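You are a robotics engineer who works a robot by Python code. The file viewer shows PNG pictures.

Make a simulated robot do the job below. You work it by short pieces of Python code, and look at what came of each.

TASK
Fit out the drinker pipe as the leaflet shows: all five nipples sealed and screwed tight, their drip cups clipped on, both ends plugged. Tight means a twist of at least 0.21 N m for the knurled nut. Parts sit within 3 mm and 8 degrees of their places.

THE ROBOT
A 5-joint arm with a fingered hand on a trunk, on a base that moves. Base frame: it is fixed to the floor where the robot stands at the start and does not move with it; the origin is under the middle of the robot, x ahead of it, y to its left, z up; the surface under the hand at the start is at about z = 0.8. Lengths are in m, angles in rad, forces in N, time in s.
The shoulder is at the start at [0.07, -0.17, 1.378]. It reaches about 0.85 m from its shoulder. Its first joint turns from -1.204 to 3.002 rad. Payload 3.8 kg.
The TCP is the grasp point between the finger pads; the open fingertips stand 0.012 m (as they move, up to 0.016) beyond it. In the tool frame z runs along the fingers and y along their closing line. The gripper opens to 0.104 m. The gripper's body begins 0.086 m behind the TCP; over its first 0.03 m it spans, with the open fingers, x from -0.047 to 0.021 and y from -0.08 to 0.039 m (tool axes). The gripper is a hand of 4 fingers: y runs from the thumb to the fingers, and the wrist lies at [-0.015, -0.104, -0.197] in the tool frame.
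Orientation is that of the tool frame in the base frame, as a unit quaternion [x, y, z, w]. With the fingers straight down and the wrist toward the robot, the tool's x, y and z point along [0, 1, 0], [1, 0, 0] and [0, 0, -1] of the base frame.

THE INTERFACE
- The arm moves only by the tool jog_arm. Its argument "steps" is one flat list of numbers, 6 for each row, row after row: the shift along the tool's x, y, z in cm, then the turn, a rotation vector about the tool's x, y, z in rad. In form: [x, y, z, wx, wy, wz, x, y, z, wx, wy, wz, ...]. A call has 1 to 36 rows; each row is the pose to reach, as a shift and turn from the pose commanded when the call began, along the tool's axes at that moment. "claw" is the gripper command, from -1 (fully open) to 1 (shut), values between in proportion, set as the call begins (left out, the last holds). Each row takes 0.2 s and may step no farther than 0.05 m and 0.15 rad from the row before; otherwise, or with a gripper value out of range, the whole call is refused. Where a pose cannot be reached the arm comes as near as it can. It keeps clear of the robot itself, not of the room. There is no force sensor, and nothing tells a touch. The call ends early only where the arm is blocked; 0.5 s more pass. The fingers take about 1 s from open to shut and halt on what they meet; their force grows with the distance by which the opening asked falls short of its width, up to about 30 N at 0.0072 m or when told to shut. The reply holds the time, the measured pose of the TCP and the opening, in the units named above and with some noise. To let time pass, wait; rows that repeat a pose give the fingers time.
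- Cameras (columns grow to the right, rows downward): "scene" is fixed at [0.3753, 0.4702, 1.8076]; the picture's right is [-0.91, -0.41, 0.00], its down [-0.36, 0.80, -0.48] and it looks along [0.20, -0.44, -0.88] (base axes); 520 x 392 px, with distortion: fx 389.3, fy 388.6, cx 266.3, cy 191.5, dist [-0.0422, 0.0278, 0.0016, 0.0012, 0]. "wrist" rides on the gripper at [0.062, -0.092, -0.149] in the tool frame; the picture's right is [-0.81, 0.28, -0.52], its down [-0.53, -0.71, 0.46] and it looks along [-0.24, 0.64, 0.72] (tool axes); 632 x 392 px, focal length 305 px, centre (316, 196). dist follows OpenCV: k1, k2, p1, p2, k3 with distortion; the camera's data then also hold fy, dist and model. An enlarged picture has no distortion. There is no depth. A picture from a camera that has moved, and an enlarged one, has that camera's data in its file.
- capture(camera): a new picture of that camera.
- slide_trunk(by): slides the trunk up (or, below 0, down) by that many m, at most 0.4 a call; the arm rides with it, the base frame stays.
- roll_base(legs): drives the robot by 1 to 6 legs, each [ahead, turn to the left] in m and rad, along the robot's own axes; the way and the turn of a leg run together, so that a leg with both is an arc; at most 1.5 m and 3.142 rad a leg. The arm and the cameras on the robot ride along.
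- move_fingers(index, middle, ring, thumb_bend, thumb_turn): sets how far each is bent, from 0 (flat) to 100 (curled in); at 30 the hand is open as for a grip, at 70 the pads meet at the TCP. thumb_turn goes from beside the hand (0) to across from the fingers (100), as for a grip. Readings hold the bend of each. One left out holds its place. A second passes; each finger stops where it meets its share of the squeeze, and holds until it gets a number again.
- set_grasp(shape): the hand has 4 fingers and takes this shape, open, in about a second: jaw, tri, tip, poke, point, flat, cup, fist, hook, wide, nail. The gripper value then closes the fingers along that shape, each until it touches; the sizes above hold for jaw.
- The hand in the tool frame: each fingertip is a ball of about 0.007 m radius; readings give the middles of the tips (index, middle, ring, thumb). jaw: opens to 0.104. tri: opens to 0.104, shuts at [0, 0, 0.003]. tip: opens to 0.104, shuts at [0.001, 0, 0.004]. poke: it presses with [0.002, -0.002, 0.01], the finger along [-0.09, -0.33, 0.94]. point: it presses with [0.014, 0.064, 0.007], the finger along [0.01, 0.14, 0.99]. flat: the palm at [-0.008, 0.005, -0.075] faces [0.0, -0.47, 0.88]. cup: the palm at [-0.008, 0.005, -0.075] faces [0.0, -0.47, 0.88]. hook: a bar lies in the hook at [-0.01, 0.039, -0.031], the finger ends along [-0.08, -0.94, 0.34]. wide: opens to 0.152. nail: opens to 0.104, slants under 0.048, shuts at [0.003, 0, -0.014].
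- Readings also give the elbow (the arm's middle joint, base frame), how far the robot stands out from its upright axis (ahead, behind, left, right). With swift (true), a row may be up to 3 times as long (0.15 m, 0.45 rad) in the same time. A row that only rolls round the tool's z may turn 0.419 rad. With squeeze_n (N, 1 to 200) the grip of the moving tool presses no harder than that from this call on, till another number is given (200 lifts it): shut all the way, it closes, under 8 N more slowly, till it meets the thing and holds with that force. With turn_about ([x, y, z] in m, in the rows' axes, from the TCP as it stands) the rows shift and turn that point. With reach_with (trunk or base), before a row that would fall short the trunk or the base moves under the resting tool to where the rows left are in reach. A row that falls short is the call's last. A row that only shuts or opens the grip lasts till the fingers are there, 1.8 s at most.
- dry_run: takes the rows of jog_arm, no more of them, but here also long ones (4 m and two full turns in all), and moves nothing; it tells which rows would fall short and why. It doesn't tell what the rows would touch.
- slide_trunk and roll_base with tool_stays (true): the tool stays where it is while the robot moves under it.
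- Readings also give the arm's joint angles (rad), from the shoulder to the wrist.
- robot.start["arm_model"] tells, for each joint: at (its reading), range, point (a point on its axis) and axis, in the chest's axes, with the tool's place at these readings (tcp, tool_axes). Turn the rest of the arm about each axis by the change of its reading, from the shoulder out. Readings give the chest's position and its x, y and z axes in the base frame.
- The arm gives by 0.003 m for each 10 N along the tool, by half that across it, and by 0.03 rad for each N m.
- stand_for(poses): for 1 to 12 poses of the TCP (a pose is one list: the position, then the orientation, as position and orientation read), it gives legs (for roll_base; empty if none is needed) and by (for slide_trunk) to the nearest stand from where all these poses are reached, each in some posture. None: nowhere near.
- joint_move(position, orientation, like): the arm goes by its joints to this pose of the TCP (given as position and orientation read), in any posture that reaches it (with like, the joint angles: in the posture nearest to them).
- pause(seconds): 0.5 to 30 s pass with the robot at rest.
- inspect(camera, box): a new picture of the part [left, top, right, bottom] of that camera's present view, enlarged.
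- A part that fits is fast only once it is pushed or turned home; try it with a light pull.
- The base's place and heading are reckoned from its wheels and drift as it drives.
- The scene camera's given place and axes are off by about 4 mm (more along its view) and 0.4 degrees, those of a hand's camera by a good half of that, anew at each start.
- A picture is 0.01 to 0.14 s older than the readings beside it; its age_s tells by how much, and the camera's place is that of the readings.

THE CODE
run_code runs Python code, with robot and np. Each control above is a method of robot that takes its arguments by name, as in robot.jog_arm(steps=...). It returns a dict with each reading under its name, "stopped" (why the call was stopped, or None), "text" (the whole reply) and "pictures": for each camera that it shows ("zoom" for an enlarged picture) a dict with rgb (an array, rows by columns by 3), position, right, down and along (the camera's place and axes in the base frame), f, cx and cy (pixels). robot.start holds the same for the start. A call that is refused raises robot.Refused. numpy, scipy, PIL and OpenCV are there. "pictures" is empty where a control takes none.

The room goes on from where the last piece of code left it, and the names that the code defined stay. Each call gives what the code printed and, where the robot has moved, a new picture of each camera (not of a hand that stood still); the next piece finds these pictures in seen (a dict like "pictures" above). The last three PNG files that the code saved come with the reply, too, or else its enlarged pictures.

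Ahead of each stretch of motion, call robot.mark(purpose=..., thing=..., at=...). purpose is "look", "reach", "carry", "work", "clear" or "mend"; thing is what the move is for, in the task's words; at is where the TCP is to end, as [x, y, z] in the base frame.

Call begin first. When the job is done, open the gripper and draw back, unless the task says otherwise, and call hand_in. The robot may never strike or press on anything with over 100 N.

Request:
begin()

```text
The code runs in /workdir/runs/start0.
time: 0.0
position: [0.479, -0.3737, 1.0279]
orientation: [0.707, 0.708, 0.0, 0.0]
grip_width: 0.1036
shape: jaw
bend: [30.0, 30.0, 30.0, 30.0, 97.0]
fingertips: [[0.0066, 0.0578, 0.0034], [-0.0108, 0.0595, 0.0042], [-0.0283, 0.0587, -0.0005], [0.0001, -0.0596, 0.0018]]
joint angles: [-0.925, 2.173, 0.0, 1.934, 0.0, -0.363, 2.173]
elbow: [0.2417, -0.4514, 1.4713]
trunk travel left (down, up): [-0.831, 0.109]
robot x, y, heading: [-0.003, -0.0022, 0.002]
stands out: [0.555, 0.272, 0.309, 0.525]
chest position: [-0.0004, 0.0002, 1.3792]
chest axes: [[1.0, 0.0, -0.0001], [0.0, 1.0, 0.0003], [0.0001, -0.0003, 1.0]]
at 0 s; pictures: scene, wrist
```

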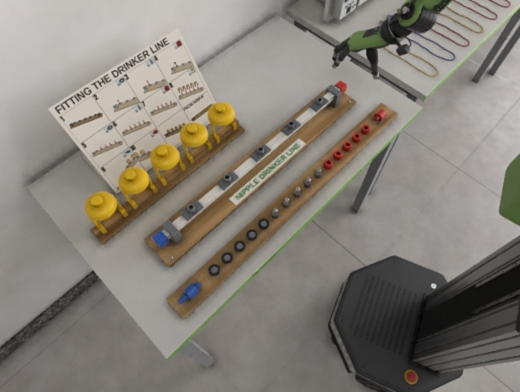

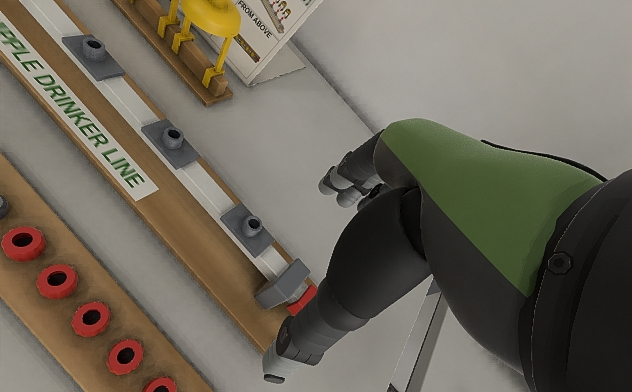

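```python
from PIL import Image
import cv2, json
print({k:v for k,v in robot.start.items() if k not in('pictures','text')})
for c,p in robot.start['pictures'].items(): print(c,{k:v for k,v in p.items() if k!='rgb'})
r=robot.inspect(camera='scene',box=[40,20,230,200]); print(r['text'])
z=r['pictures']['zoom']; print({k:v for k,v in z.items() if k!='rgb'}, z['rgb'].shape)
```

```text
{'stopped': None, 'time': 0.0, 'position': [0.479, -0.3737, 1.0279], 'orientation': [0.707, 0.708, 0.0, 0.0], 'grip_width': 0.1036, 'shape': 'jaw', 'bend': [30.0, 30.0, 30.0, 30.0, 97.0], 'fingertips': [[0.0066, 0.0578, 0.0034], [-0.0108, 0.0595, 0.0042], [-0.0283, 0.0587, -0.0005], [0.0001, -0.0596, 0.0018]], 'joint angles': [-0.925, 2.173, 0.0, 1.934, 0.0, -0.363, 2.173], 'elbow': [0.2417, -0.4514, 1.4713], 'trunk travel left (down, up)': [-0.831, 0.109], 'robot x, y, heading': [-0.003, -0.0022, 0.002], 'stands out': [0.555, 0.272, 0.309, 0.525], 'chest position': [-0.0004, 0.0002, 1.3792], 'chest axes': [[1.0, 0.0, -0.0001], [0.0, 1.0, 0.0003], [0.0001, -0.0003, 1.0]], 'arm_model': {'at': [-0.92502, 2.17381, 0.0, 1.93435, 0.0, -0.36338, 2.17381], 'range': [[-1.15192, 2.96706], [-0.40143, 2.56563], [0.0, 0.0], [0.03491, 2.51327], [0.0, 0.0], [-2.00713, 2.00713], [-3.00197, 3.00197]], 'point': [[0.0699, -0.1001, 0.0001], [0.0699, -0.1692, 0.0001], [0.1161, -0.2531, 0.0349], [0.2415, -0.4489, 0.0924], [0.2968, -0.4451, 0.0147], [0.3742, -0.3887, -0.1526], [0.4073, -0.3887, -0.1965]], 'axis': [[0.0, -1.0, 0.0003], [-0.6019, 0.0002, 0.7986], [0.0, 0.0, 0.0], [0.6578, 0.5672, 0.4956], [0.0, 0.0, 0.0], [0.6578, 0.5672, 0.4956], [0.6018, -0.0001, -0.7986]], 'slides': [False, False, False, False, False, False, False], 'tcp': [0.4787, -0.3737, -0.3498], 'tool_axes': [[0.0, 1.0, -0.0001], [1.0, 0.0,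 0.0], [0.0, -0.0001, -1.0]]}}
scene {'position': array([0.3753, 0.4702, 1.8076]), 'right': array([-0.9141, -0.4056,  0.    ]), 'down': array([-0.3555,  0.8013, -0.4812]), 'along': array([ 0.1952, -0.4399, -0.8766]), 'f': 389.3, 'cx': 266.3, 'cy': 191.5, 'fy': 388.6, 'dist': array([-0.0422,  0.0278,  0.0016,  0.0012,  0.    ]), 'model': 'radial', 'age_s': 0.084}
wrist {'position': array([ 0.387 , -0.3124,  1.1795]), 'right': array([ 0.2755, -0.8103,  0.5173]), 'down': array([-0.7132, -0.5331, -0.4552]), 'along': array([ 0.6445, -0.2435, -0.7247]), 'f': 304.7, 'cx': 316.0, 'cy': 196.0, 'age_s': 0.064}
2.13 times; it has an f, cx and cy of its own
{'position': array([0.3753, 0.4702, 1.8076]), 'right': array([-0.9141, -0.4056,  0.    ]), 'down': array([-0.3555,  0.8013, -0.4812]), 'along': array([ 0.1952, -0.4399, -0.8766]), 'f': 829.5, 'cx': 544.4, 'cy': 373.3, 'age_s': 0.084} (392, 520, 3)
at 0 s; pictures: 002_zoom.png
```

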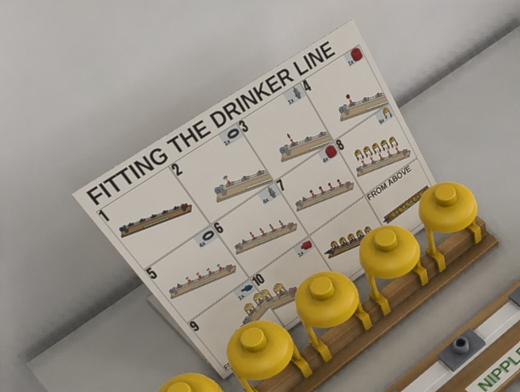

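```python
def zoom(cam,box,name=None,scale=2):
    z=robot.inspect(camera=cam,box=box)['pictures']['zoom']
    if name:
        Image.fromarray(z['rgb']).resize((z['rgb'].shape[1]*scale,z['rgb'].shape[0]*scale),Image.LANCZOS).save(name)
    return z
z1=zoom('scene',[60,85,147,150],'a.png')
z2=zoom('scene',[120,45,207,110],'b.png')
z3=zoom('scene',[100,100,187,165],'c.png')
```

```text
at 0 s; pictures: a.png, b.png, c.png
```

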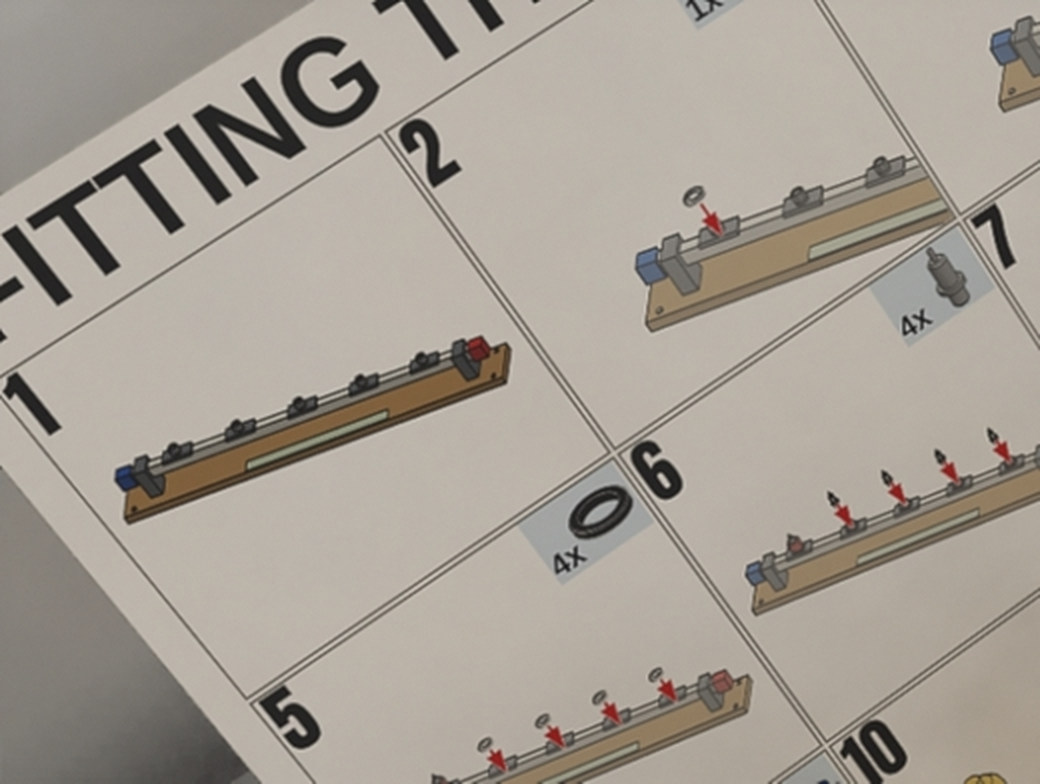

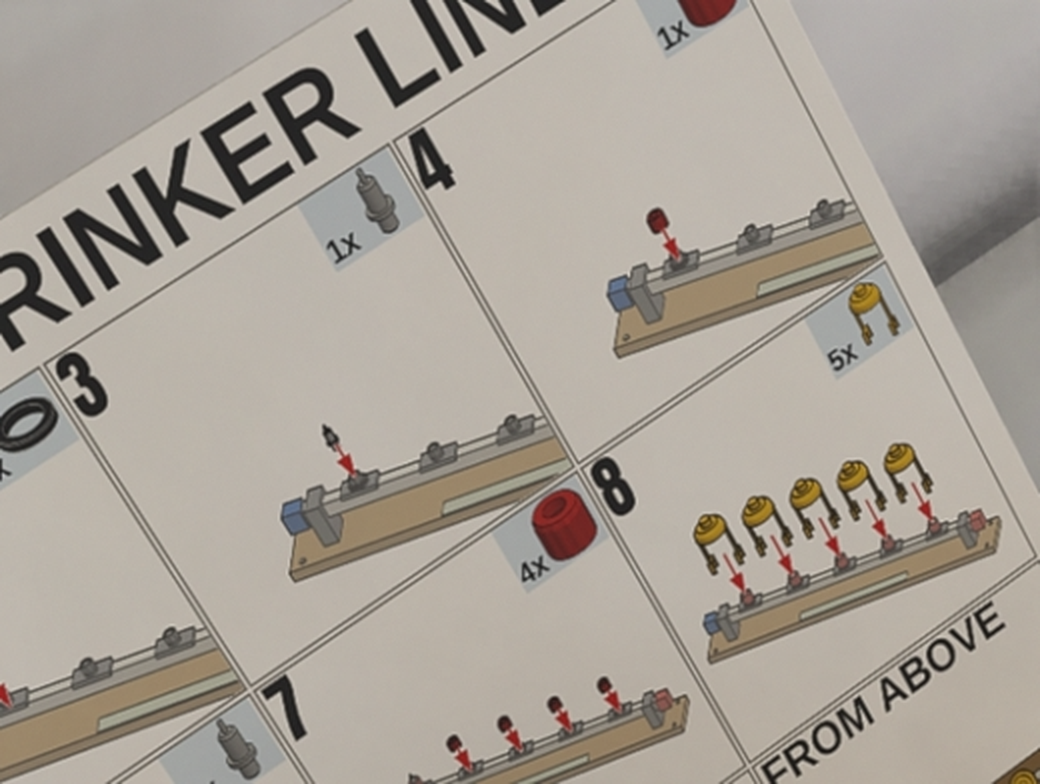

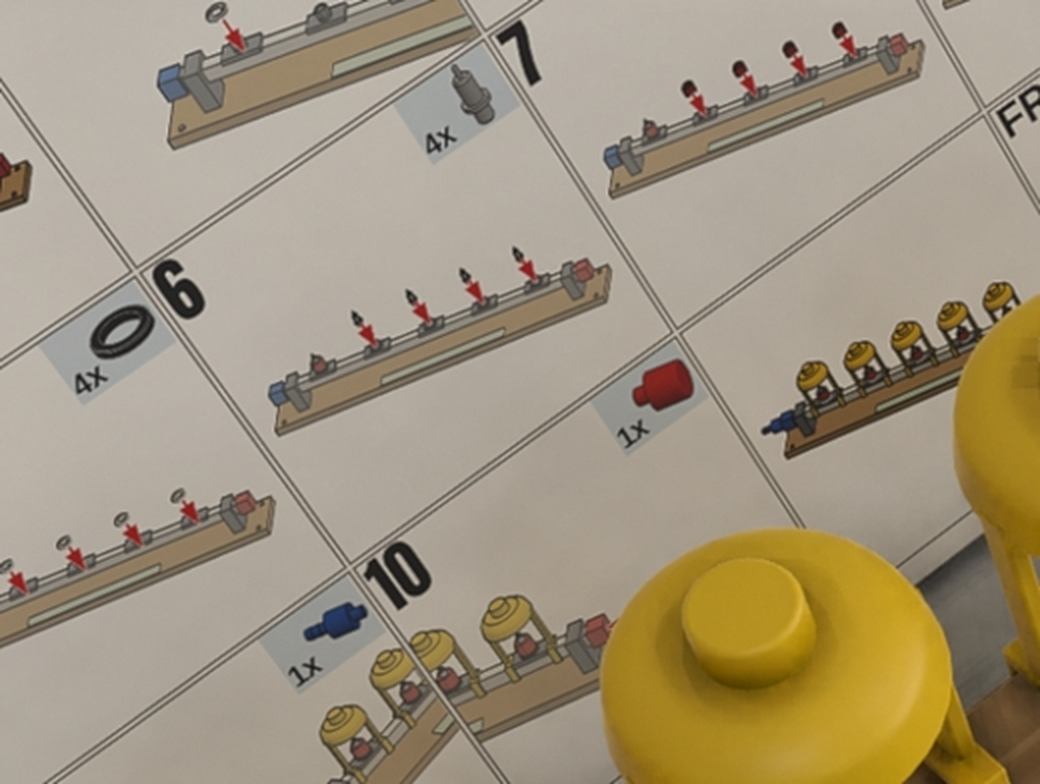

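```python
z1=zoom('scene',[90,135,177,200],'a.png')
z2=zoom('scene',[150,80,237,145],'b.png')
z3=zoom('scene',[75,185,162,250],'c.png')
```

```text
at 0 s; pictures: a.png, b.png, c.png
```

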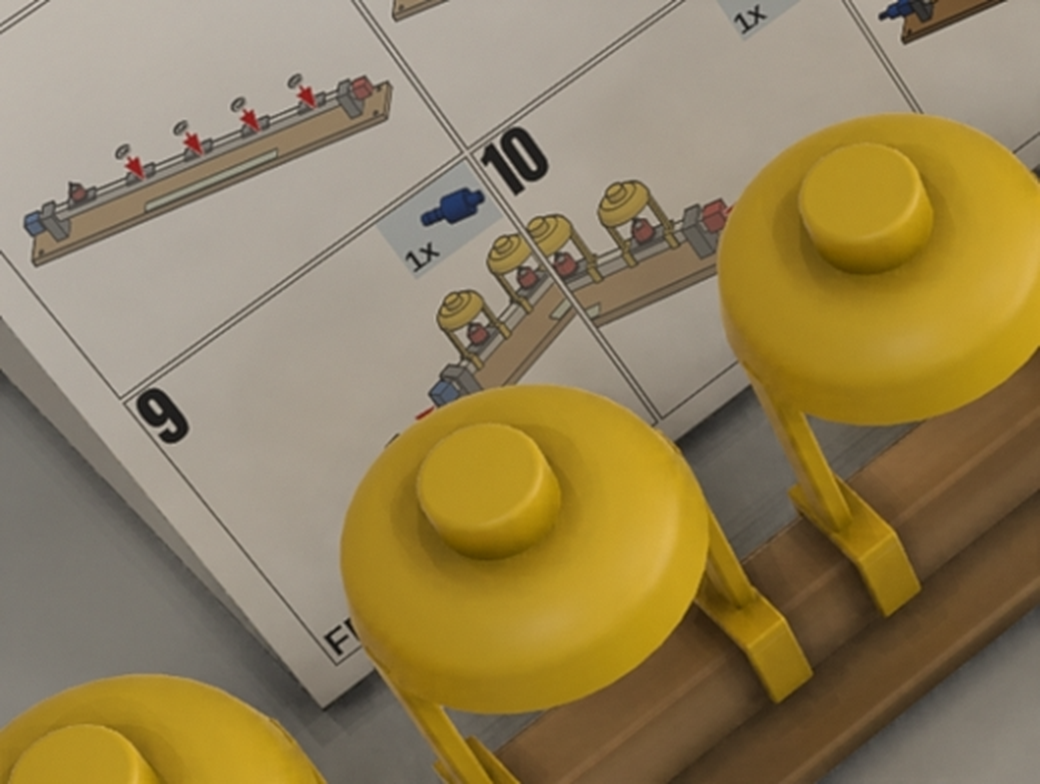

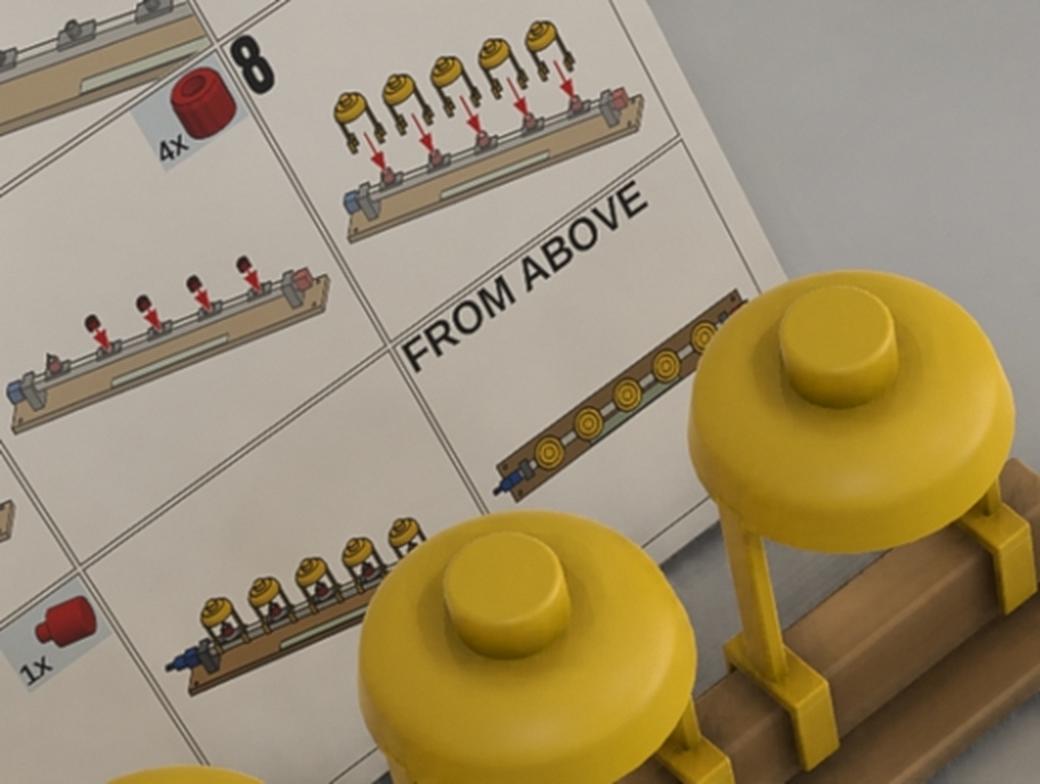

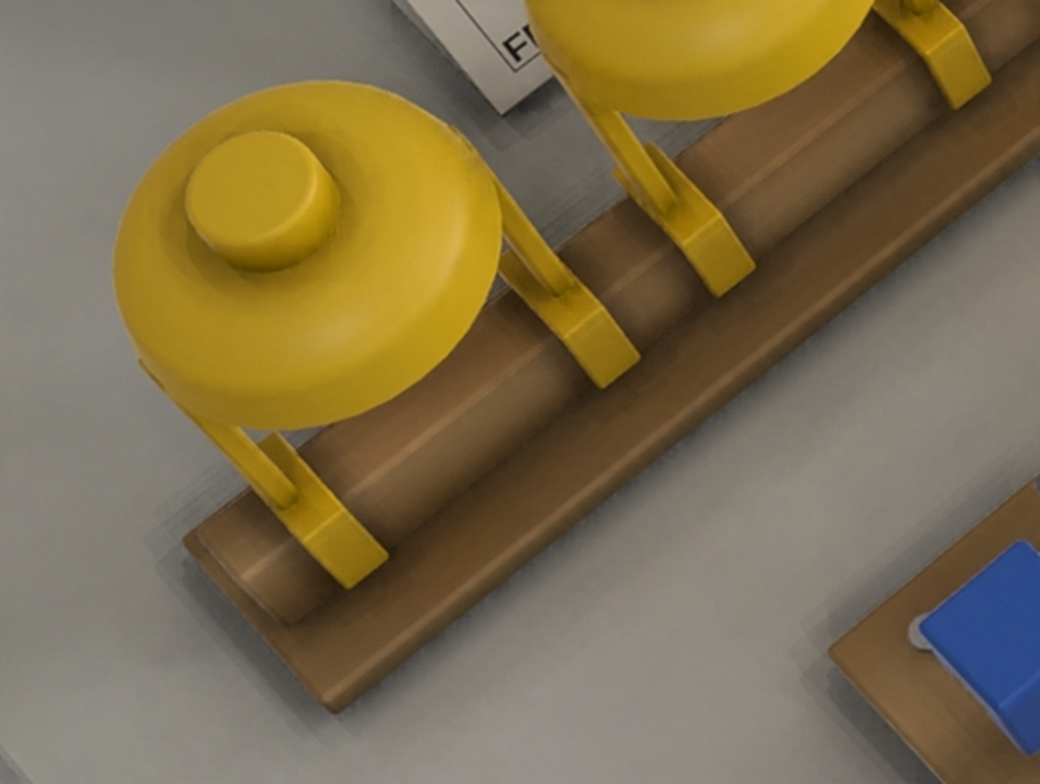

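```python
z1=zoom('scene',[160,245,247,310],'a.png')
z2=zoom('scene',[245,170,332,235],'b.png')
z3=zoom('scene',[315,100,402,165],'c.png')
```

```text
at 0 s; pictures: a.png, b.png, c.png
```

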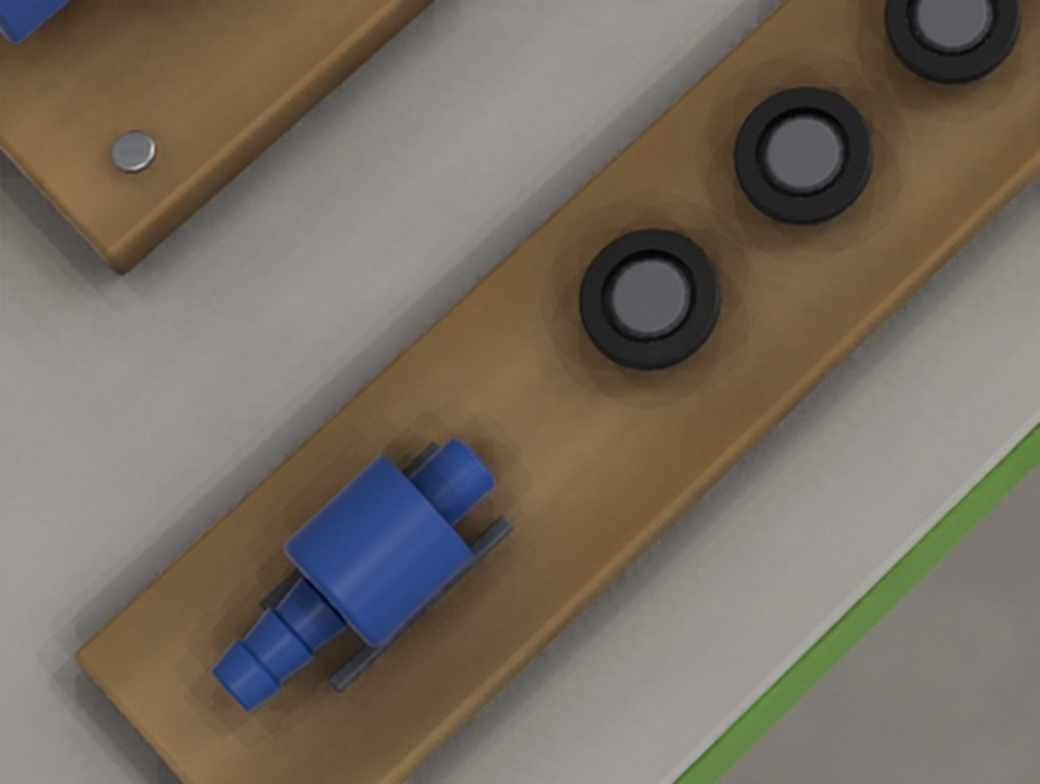

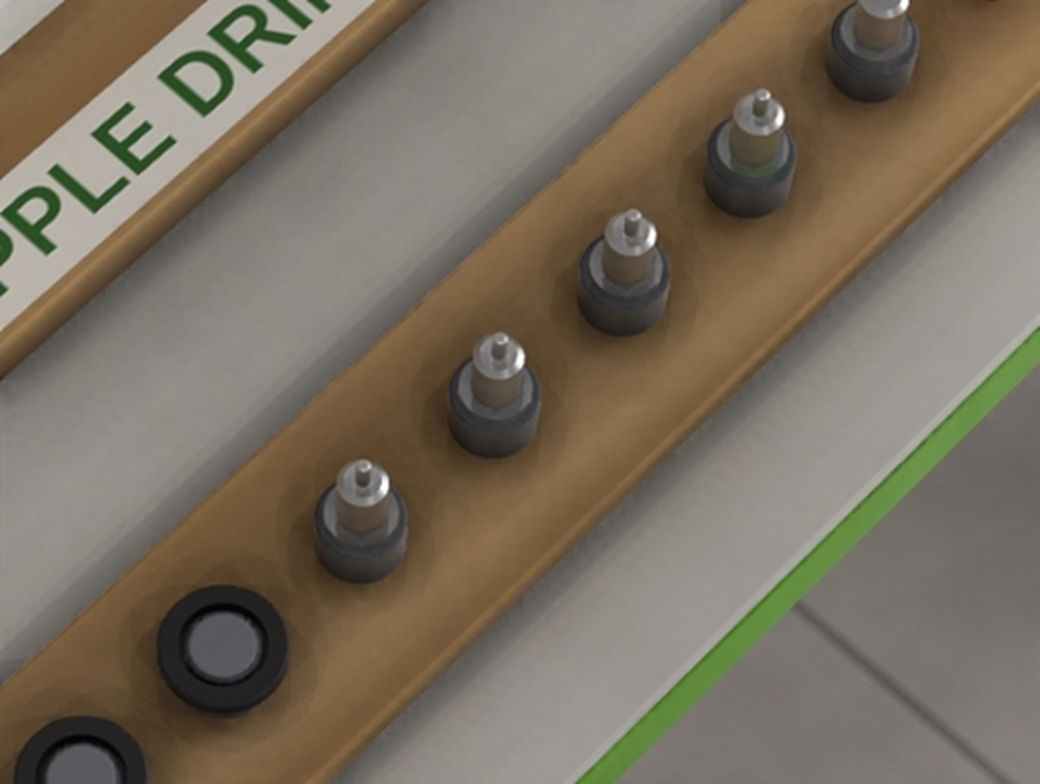

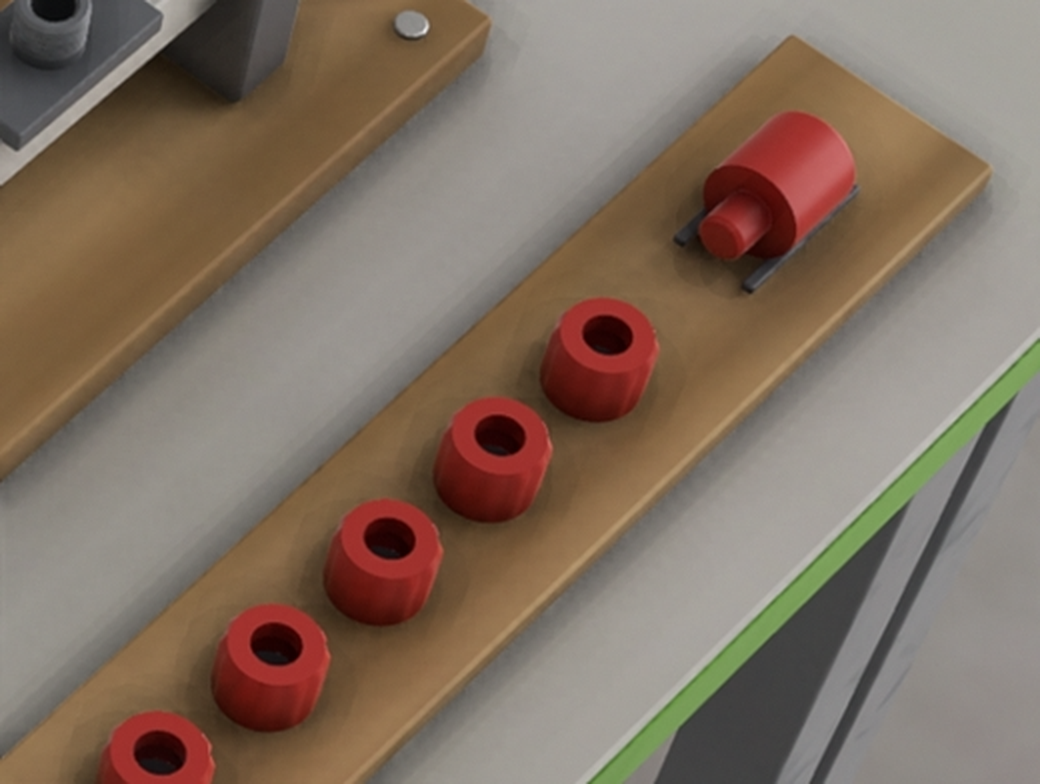

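```python
z1=zoom('scene',[135,195,222,260],'a.png')
z2=zoom('scene',[210,130,297,195],'b.png')
z3=zoom('scene',[280,70,367,135],'c.png')
```

```text
at 0 s; pictures: a.png, b.png, c.png
```

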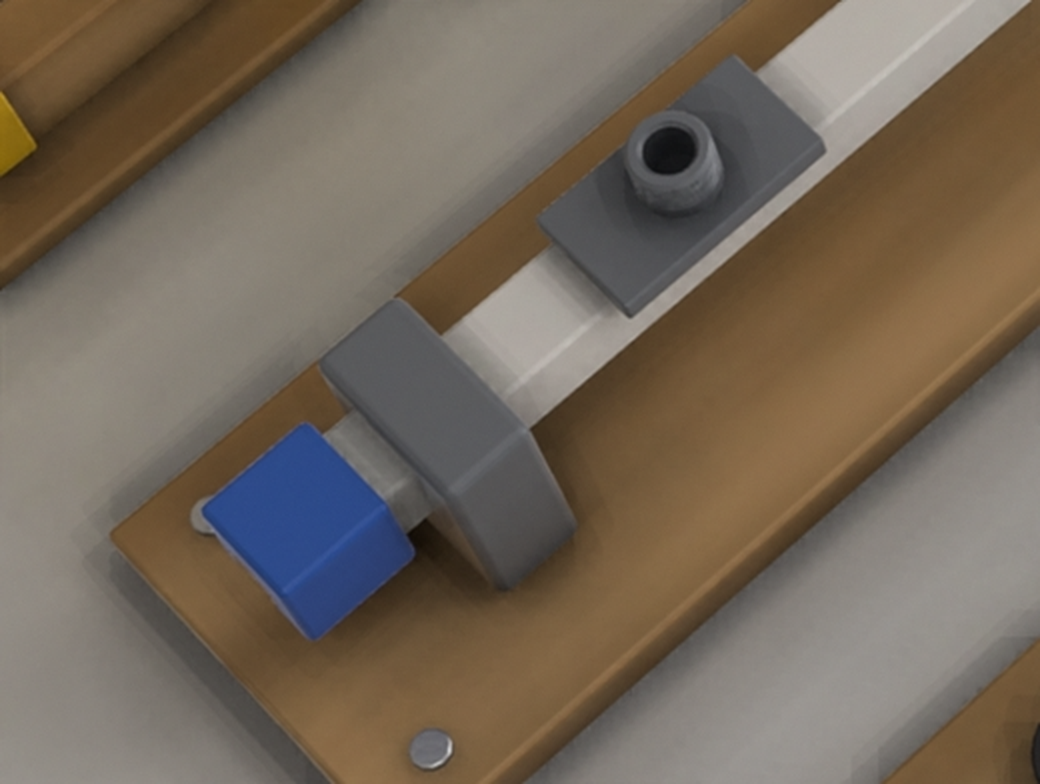

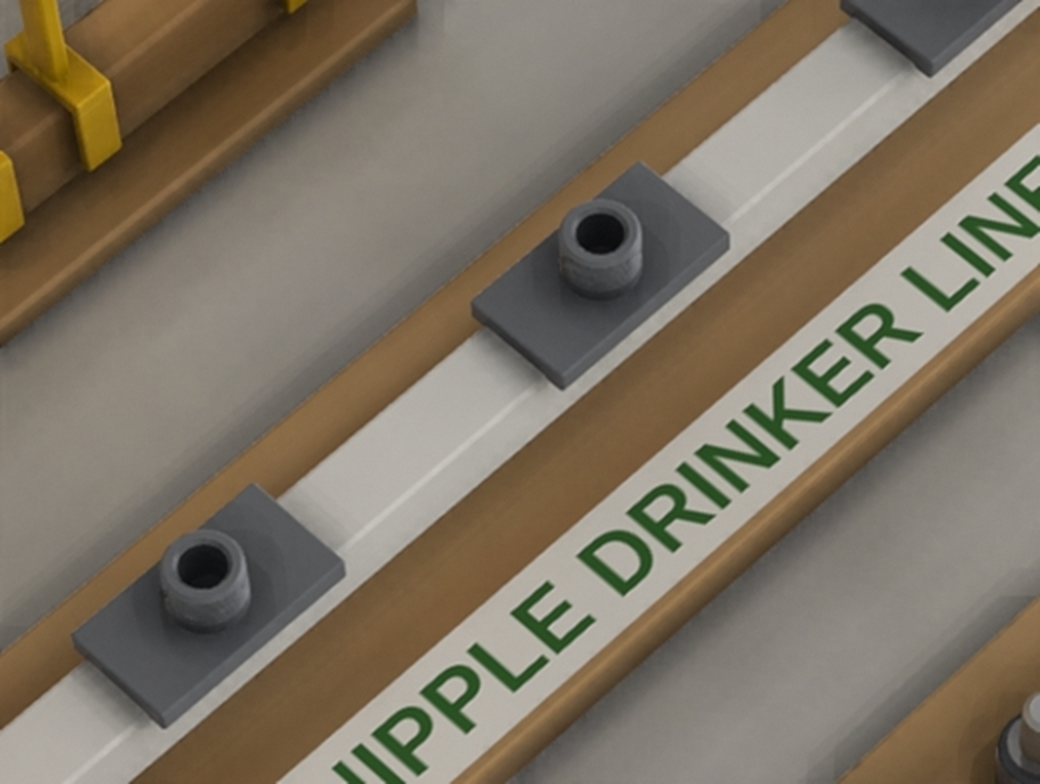

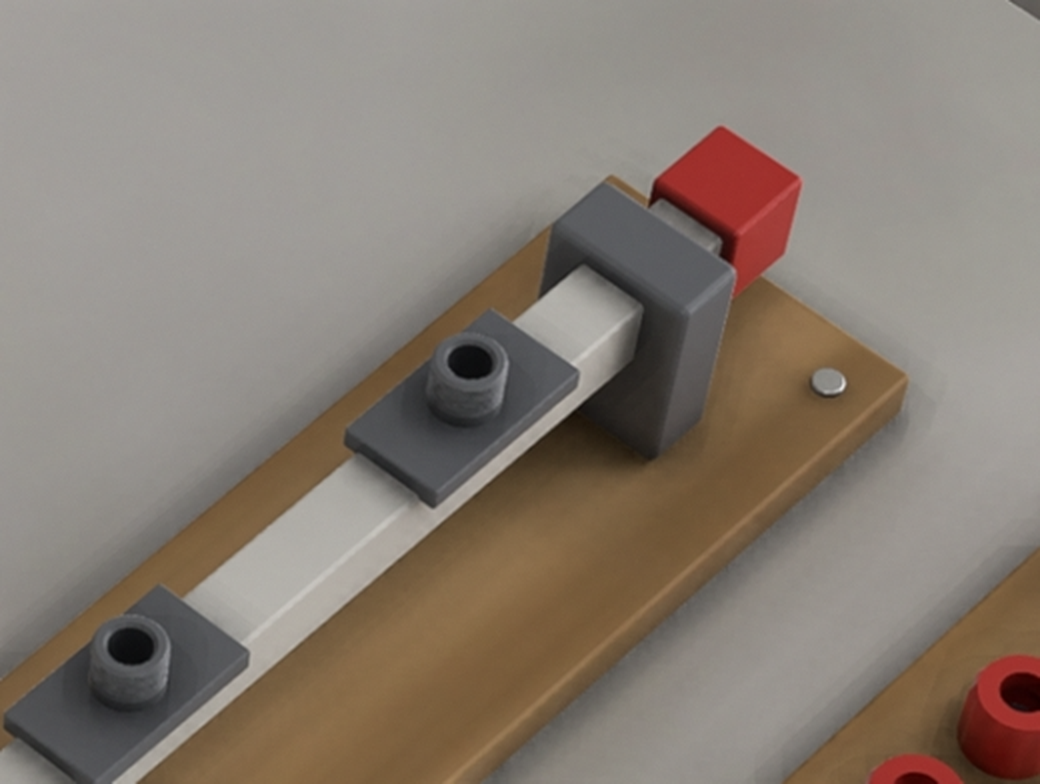

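```python
w1=zoom('wrist',[0,180,211,311],'a.png')
w2=zoom('wrist',[190,190,340,340],'b.png')
w3=zoom('wrist',[40,0,251,131],'c.png')
for w in (w1,w2,w3): print({k:v for k,v in w.items() if k!='rgb'}, w['rgb'].shape)
```

```text
{'position': array([ 0.387 , -0.3124,  1.1795]), 'right': array([ 0.2755, -0.8103,  0.5173]), 'down': array([-0.7132, -0.5331, -0.4552]), 'along': array([ 0.6445, -0.2435, -0.7247]), 'f': 911.7, 'cx': 945.6, 'cy': 47.9, 'age_s': 0.064} (392, 632, 3)
{'position': array([ 0.387 , -0.3124,  1.1795]), 'right': array([ 0.2755, -0.8103,  0.5173]), 'down': array([-0.7132, -0.5331, -0.4552]), 'along': array([ 0.6445, -0.2435, -0.7247]), 'f': 796.2, 'cx': 449.3, 'cy': 15.7, 'age_s': 0.064} (392, 632, 3)
{'position': array([ 0.387 , -0.3124,  1.1795]), 'right': array([ 0.2755, -0.8103,  0.5173]), 'down': array([-0.7132, -0.5331, -0.4552]), 'along': array([ 0.6445, -0.2435, -0.7247]), 'f': 911.7, 'cx': 826.2, 'cy': 586.5, 'age_s': 0.064} (392, 632, 3)
at 0 s; pictures: a.png, b.png, c.png
```

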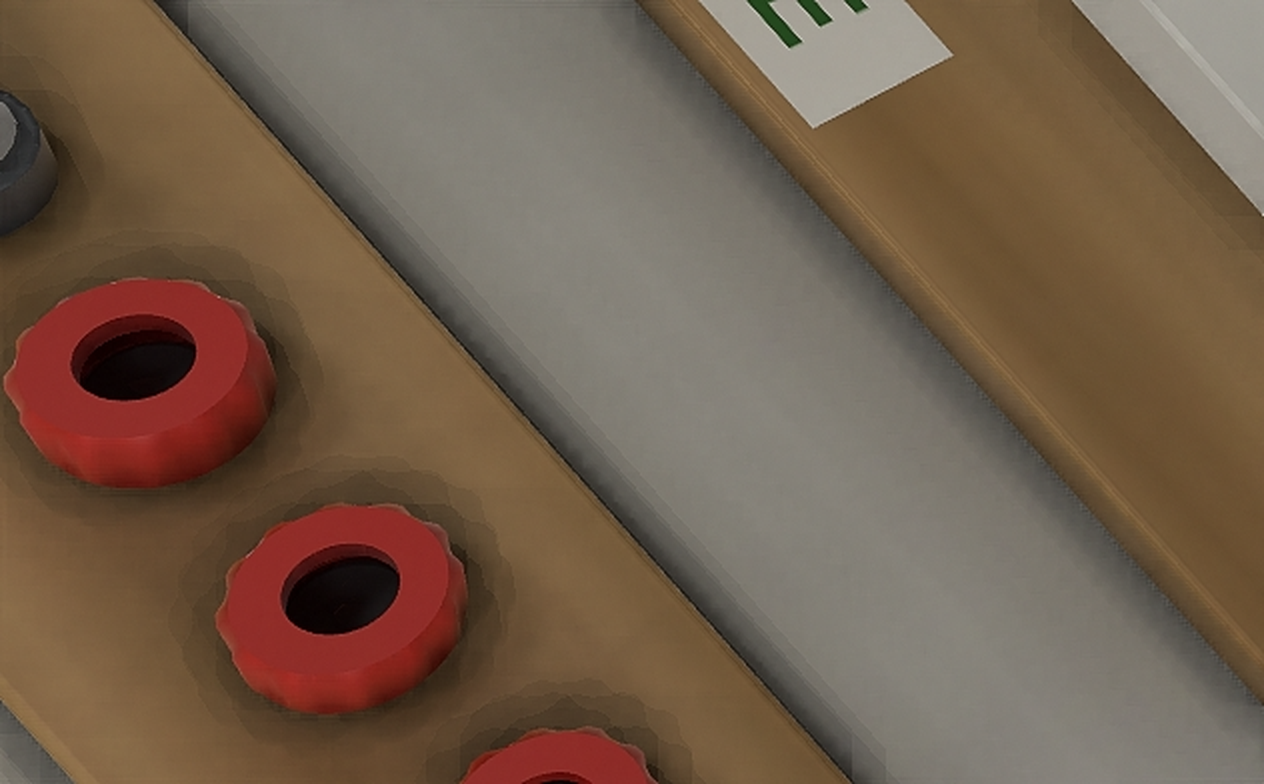

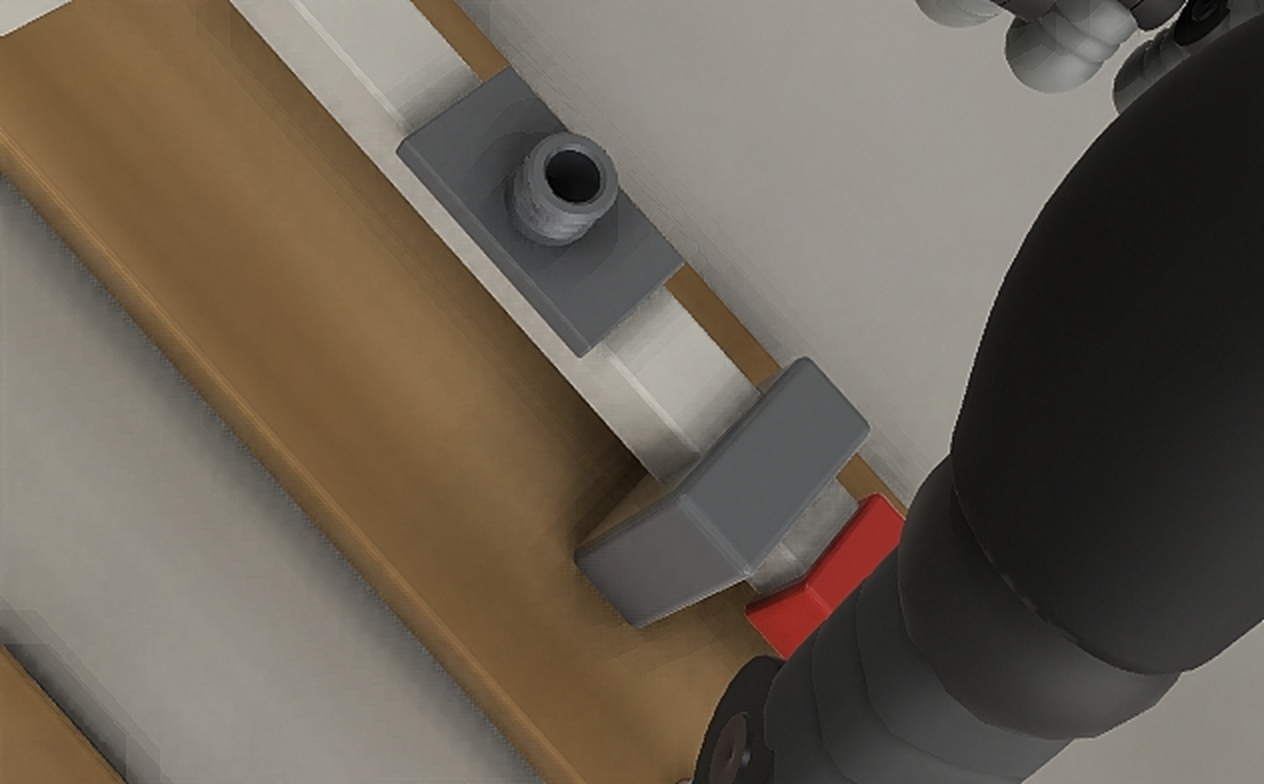

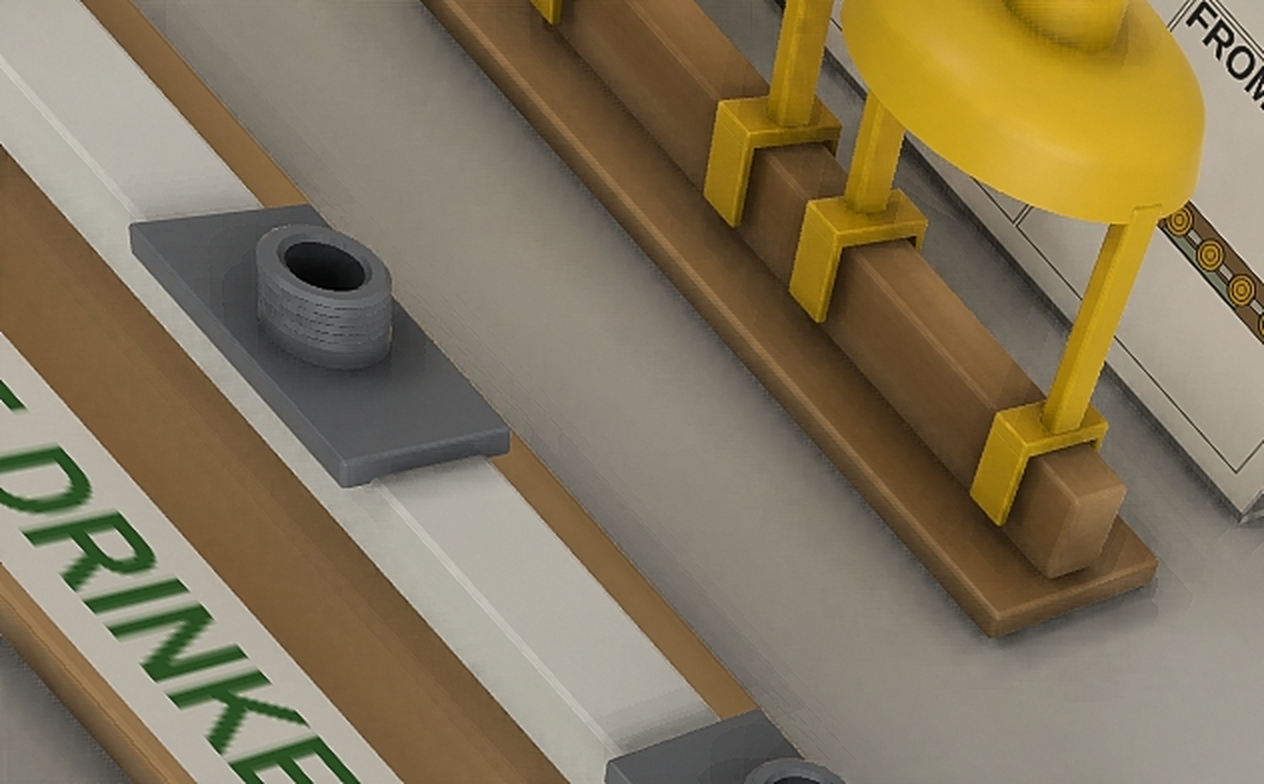

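```python
from scipy.spatial.transform import Rotation as Rot
from scipy.optimize import least_squares
np.set_printoptions(precision=4,suppress=True,linewidth=150)
def ray(c,u,v):
    d=c['along']+c['right']*(u-c['cx'])/c['f']+c['down']*(v-c['cy'])/c.get('fy',c['f'])
    return np.array(c['position']),d/np.linalg.norm(d)
def proj(c,P):
    d=np.asarray(P)-c['position']
    z=d@c['along']
    return np.stack([c['cx']+c['f']*(d@c['right'])/z, c['cy']+c.get('fy',c['f'])*(d@c['down'])/z],-1)
def onz(c,u,v,z):
    o,d=ray(c,u,v); return o+d*(z-o[2])/d[2]
def tri(*rs):
    A=np.zeros((3,3));b=np.zeros(3)
    for o,d in rs:
        M=np.eye(3)-np.outer(d,d);A+=M;b+=M@o
    P=np.linalg.solve(A,b)
    return P,[round(float(np.linalg.norm(np.cross(P-o,d))),4) for o,d in rs]
sA=zoom('scene',[135,195,222,260]); sB=zoom('scene',[210,130,297,195]); sC=zoom('scene',[280,70,367,135])
sD=zoom('scene',[160,245,247,310]); sE=zoom('scene',[245,170,332,235]); sF=zoom('scene',[315,100,402,165])
sG=zoom('scene',[150,80,237,145]); sH=zoom('scene',[75,185,162,250]); sI=zoom('scene',[90,135,177,200])
def r2(c,u,v): return ray(c,u/2,v/2)
print('seat5',tri(r2(sC,471,361),r2(w2,573,176)))
print('seat3',tri(r2(sB,601,232),r2(w3,324,265)))
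print('plate5 cornerA',tri(r2(sC,346,432),r2(w2,510,67)))
print('plate5 corner',tri(r2(sC,433,492),r2(w2,403,146)))
print('plate5 corner',tri(r2(sC,578,372),r2(w2,588,345)))
print('nut2',tri(r2(sF,276,643),r2(w1,341,589)))
print('nut1',tri(r2(sF,160,752),r2(w1,133,358)))
print('label',tri(r2(sC,686,312),r2(w2,686,497)))
```

```text
seat5 (array([ 0.5607, -0.3543,  0.8901]), [0.0, 0.0])
seat3 (array([ 0.6516, -0.1099,  0.8901]), [0.0002, 0.0002])
plate5 cornerA (array([ 0.5858, -0.3327,  0.874 ]), [0.0003, 0.0003])
plate5 corner (array([ 0.557 , -0.3226,  0.8734]), [0.0008, 0.0008])
plate5 corner (array([ 0.5367, -0.3757,  0.8751]), [0.0001, 0.0001])
nut2 (array([ 0.4467, -0.2304,  0.8289]), [0.0005, 0.0005])
nut1 (array([ 0.4627, -0.187 ,  0.8289]), [0.0006, 0.0006])
label (array([ 0.5178, -0.4079,  0.8746]), [0.0005, 0.0005])
at 0 s; pictures: 024_zoom.png, 025_zoom.png, 026_zoom.png
```

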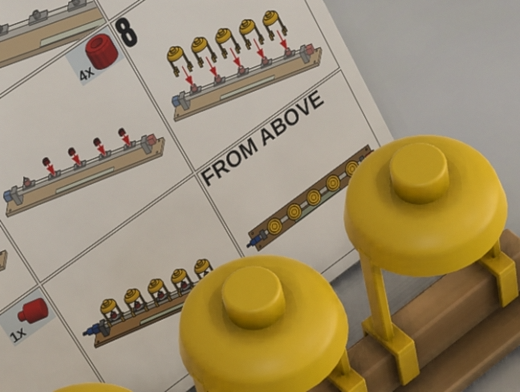

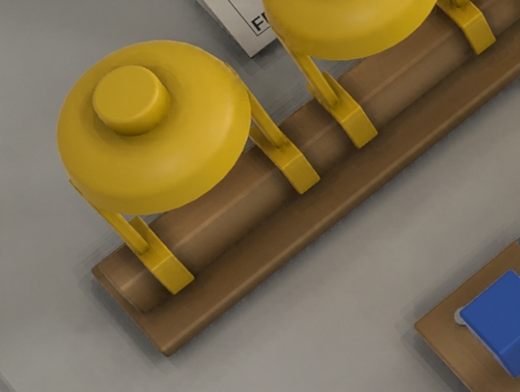

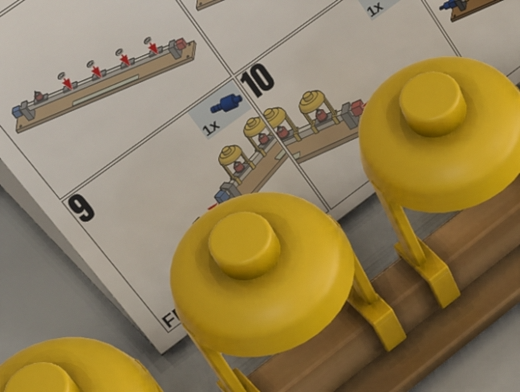

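```python
for st in ([0,0,5,0,0,0],[0,0,15,0,0,0],[10,0,0,0,0,0],[30,0,0,0,0,0],[0,10,0,0,0,0],[0,0,0,0,0,0.3],[0,0,0,0,0,-0.3],[0,0,0,0,0,1.0],[0,0,0,0,0,-1.0],[30,10,12,0,0,0.35]):
    try:
        r=robot.dry_run(steps=st); print(st, {k:v for k,v in r.items() if k not in('text','pictures')}); print('   ',r['text'])
    except Exception as e: print(st,'ERR',e)
```

```text
the arm can't take that pose from this posture; short by 0.149 m and 0.0 rad; the last pose is in reach with the trunk moved by -0.15 m; with reach_with the robot looks for a place from which the rows are in reach)", 'fingertips at the last pose, as now bent (base frame)': [[0.537, -0.368, 0.875], [0.538, -0.385, 0.874], [0.538, -0.402, 0.878], [0.42, -0.374, 0.876]]}
    would fall short: row 1 (row 1: the arm can't take that pose from this posture; short by 0.149 m and 0.0 rad; the last pose is in reach with the trunk moved by -0.15 m; with reach_with the robot looks for a place from which the rows are in reach)
fingertips at the last pose, as now bent (base frame): [[0.537, -0.368, 0.875], [0.538, -0.385, 0.874], [0.538, -0.402, 0.878], [0.42, -0.374, 0.876]]
[10, 0, 0, 0, 0, 0] {'stopped': None, 'would fall short': "row 1 (row 1: the arm can't take that pose from this posture; short by 0.088 m and 0.0 rad; no clear posture reaches the last pose from here; with reach_with the robot looks for a place from which the rows are in reach)", 'fingertips at the last pose, as now bent (base frame)': [[0.537, -0.268, 1.025], [0.538, -0.285, 1.024], [0.538, -0.302, 1.028], [0.42, -0.274, 1.026]]}
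    would fall short: row 1 (row 1: the arm can't take that pose from this posture; short by 0.088 m and 0.0 rad; no clear posture reaches the last pose from here; with reach_with the robot looks for a place from which the rows are in reach)
fingertips at the last pose, as now bent (base frame): [[0.537, -0.268, 1.025], [0.538, -0.285, 1.024], [0.538, -0.302, 1.028], [0.42, -0.274, 1.026]]
[30, 0, 0, 0, 0, 0] {'stopped': None, 'would fall short': "row 1 (row 1: the arm can't take that pose from this posture; short by 0.288 m and 0.0 rad; no clear posture reaches the last pose from here; with reach_with the robot looks for a place from which the rows are in reach)", 'fingertips at the last pose, as now bent (base frame)': [[0.537, -0.068, 1.025], [0.538, -0.085, 1.024], [0.538, -0.102, 1.028], [0.42, -0.074, 1.026]]}
    would fall short: row 1 (row 1: the arm can't take that pose from this posture; short by 0.288 m and 0.0 rad; no clear posture reaches the last pose from here; with reach_with the robot looks for a place from which the rows are in reach)
fingertips at the last pose, as now bent (base frame): [[0.537, -0.068, 1.025], [0.538, -0.085, 1.024], [0.538, -0.102, 1.028], [0.42, -0.074, 1.026]]
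[0, 10, 0, 0, 0, 0] {'stopped': None, 'would fall short': "row 1 (row 1: the arm can't take that pose from this posture; short by 0.096 m and 0.0 rad; no clear posture reaches the last pose from here; it does with the base 0.1 m ahead and 0.0 to the left; it does with the tool turned by [-0.367, 0.367, 0.0] rad about the base axes; with reach_with the robot looks for a place from which the rows are in reach)", 'fingertips at the last pose, as now bent (base frame)': [[0.637, -0.368, 1.025], [0.638, -0.385, 1.024], [0.638, -0.402, 1.028], [0.52, -0.374, 1.026]]}
    would fall short: row 1 (row 1: the arm can't take that pose from this posture; short by 0.096 m and 0.0 rad; no clear posture reaches the last pose from here; it does with the base 0.1 m ahead and 0.0 to the left; it does with the tool turned by [-0.367, 0.367, 0.0] rad about the base axes; with reach_with the robot looks for a place from which the rows are in reach)
fingertips at the last pose, as now bent (base frame): [[0.637, -0.368, 1.025], [0.638, -0.385, 1.024], [0.638, -0.402, 1.028], [0.52, -0.374, 1.026]]
[0, 0, 0, 0, 0, 0.3] {'stopped': None, 'would fall short': "row 1 (row 1: the arm can't take that pose from this posture; short by 0.002 m and 0.262 rad; no clear posture reaches the last pose from here; it does with the tool turned by [0.471, 0.244, 0.0] rad about the base axes; with reach_with the robot looks for a place from which the rows are in reach)", 'fingertips at the last pose, as now bent (base frame)': [[0.536, -0.385, 1.025], [0.532, -0.402, 1.024], [0.527, -0.418, 1.028], [0.422, -0.357, 1.026]]}
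    would fall short: row 1 (row 1: the arm can't take that pose from this posture; short by 0.002 m and 0.262 rad; no clear posture reaches the last pose from here; it does with the tool turned by [0.471, 0.244, 0.0] rad about the base axes; with reach_with the robot looks for a place from which the rows are in reach)
fingertips at the last pose, as now bent (base frame): [[0.536, -0.385, 1.025], [0.532, -0.402, 1.024], [0.527, -0.418, 1.028], [0.422, -0.357, 1.026]]
[0, 0, 0, 0, 0, -0.3] {'stopped': None, 'would fall short': "row 1 (row 1: the arm can't take that pose from this posture; short by 0.002 m and 0.262 rad; no clear posture reaches the last pose from here; with reach_with the robot looks for a place from which the rows are in reach)", 'fingertips at the last pose, as now bent (base frame)': [[0.532, -0.351, 1.025], [0.538, -0.367, 1.024], [0.543, -0.383, 1.028], [0.422, -0.391, 1.026]]}
    would fall short: row 1 (row 1: the arm can't take that pose from this posture; short by 0.002 m and 0.262 rad; no clear posture reaches the last pose from here; with reach_with the robot looks for a place from which the rows are in reach)
fingertips at the last pose, as now bent (base frame): [[0.532, -0.351, 1.025], [0.538, -0.367, 1.024], [0.543, -0.383, 1.028], [0.422, -0.391, 1.026]]
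[0, 0, 0, 0, 0, 1.0] {'stopped': None, 'would fall short': "row 1 (row 1: the arm can't take that pose from this posture; short by 0.002 m and 0.96 rad; no clear posture reaches the last pose from here; it does with the tool turned by [0.279, -0.436, 0.0] rad about the base axes; with reach_with the robot looks for a place from which the rows are in reach)", 'fingertips at the last pose, as now bent (base frame)': [[0.515, -0.42, 1.025], [0.501, -0.43, 1.024], [0.487, -0.439, 1.028], [0.447, -0.324, 1.026]]}
    would fall short: row 1 (row 1: the arm can't take that pose from this posture; short by 0.002 m and 0.96 rad; no clear posture reaches the last pose from here; it does with the tool turned by [0.279, -0.436, 0.0] rad about the base axes; with reach_with the robot looks for a place from which the rows are in reach)
fingertips at the last pose, as now bent (base frame): [[0.515, -0.42, 1.025], [0.501, -0.43, 1.024], [0.487, -0.439, 1.028], [0.447, -0.324, 1.026]]
[0, 0, 0, 0, 0, -1.0] {'stopped': None, 'would fall short': "row 1 (row 1: the arm can't take that pose from this posture; short by 0.002 m and 0.96 rad; no clear posture reaches the last pose from here; with reach_with the robot looks for a place from which the rows are in reach)", 'fingertips at the last pose, as now bent (base frame)': [[0.505, -0.322, 1.025], [0.52, -0.33, 1.024], [0.534, -0.339, 1.028], [0.447, -0.424, 1.026]]}
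    would fall short: row 1 (row 1: the arm can't take that pose from this posture; short by 0.002 m and 0.96 rad; no clear posture reaches the last pose from here; with reach_with the robot looks for a place from which the rows are in reach)
fingertips at the last pose, as now bent (base frame): [[0.505, -0.322, 1.025], [0.52, -0.33, 1.024], [0.534, -0.339, 1.028], [0.447, -0.424, 1.026]]
[30, 10, 12, 0, 0, 0.35] {'stopped': None, 'would fall short': "row 1 (row 1: the arm can't take that pose from this posture; short by 0.336 m and 0.349 rad; no clear posture reaches the last pose from here; with reach_with the robot looks for a place from which the rows are in reach)", 'fingertips at the last pose, as now bent (base frame)': [[0.635, -0.088, 0.905], [0.63, -0.105, 0.904], [0.625, -0.121, 0.908], [0.523, -0.054, 0.906]]}
    would fall short: row 1 (row 1: the arm can't take that pose from this posture; short by 0.336 m and 0.349 rad; no clear posture reaches the last pose from here; with reach_with the robot looks for a place from which the rows are in reach)
fingertips at the last pose, as now bent (base frame): [[0.635, -0.088, 0.905], [0.63, -0.105, 0.904], [0.625, -0.121, 0.908], [0.523, -0.054, 0.906]]
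at 0 s; pictures: scene, wrist
```

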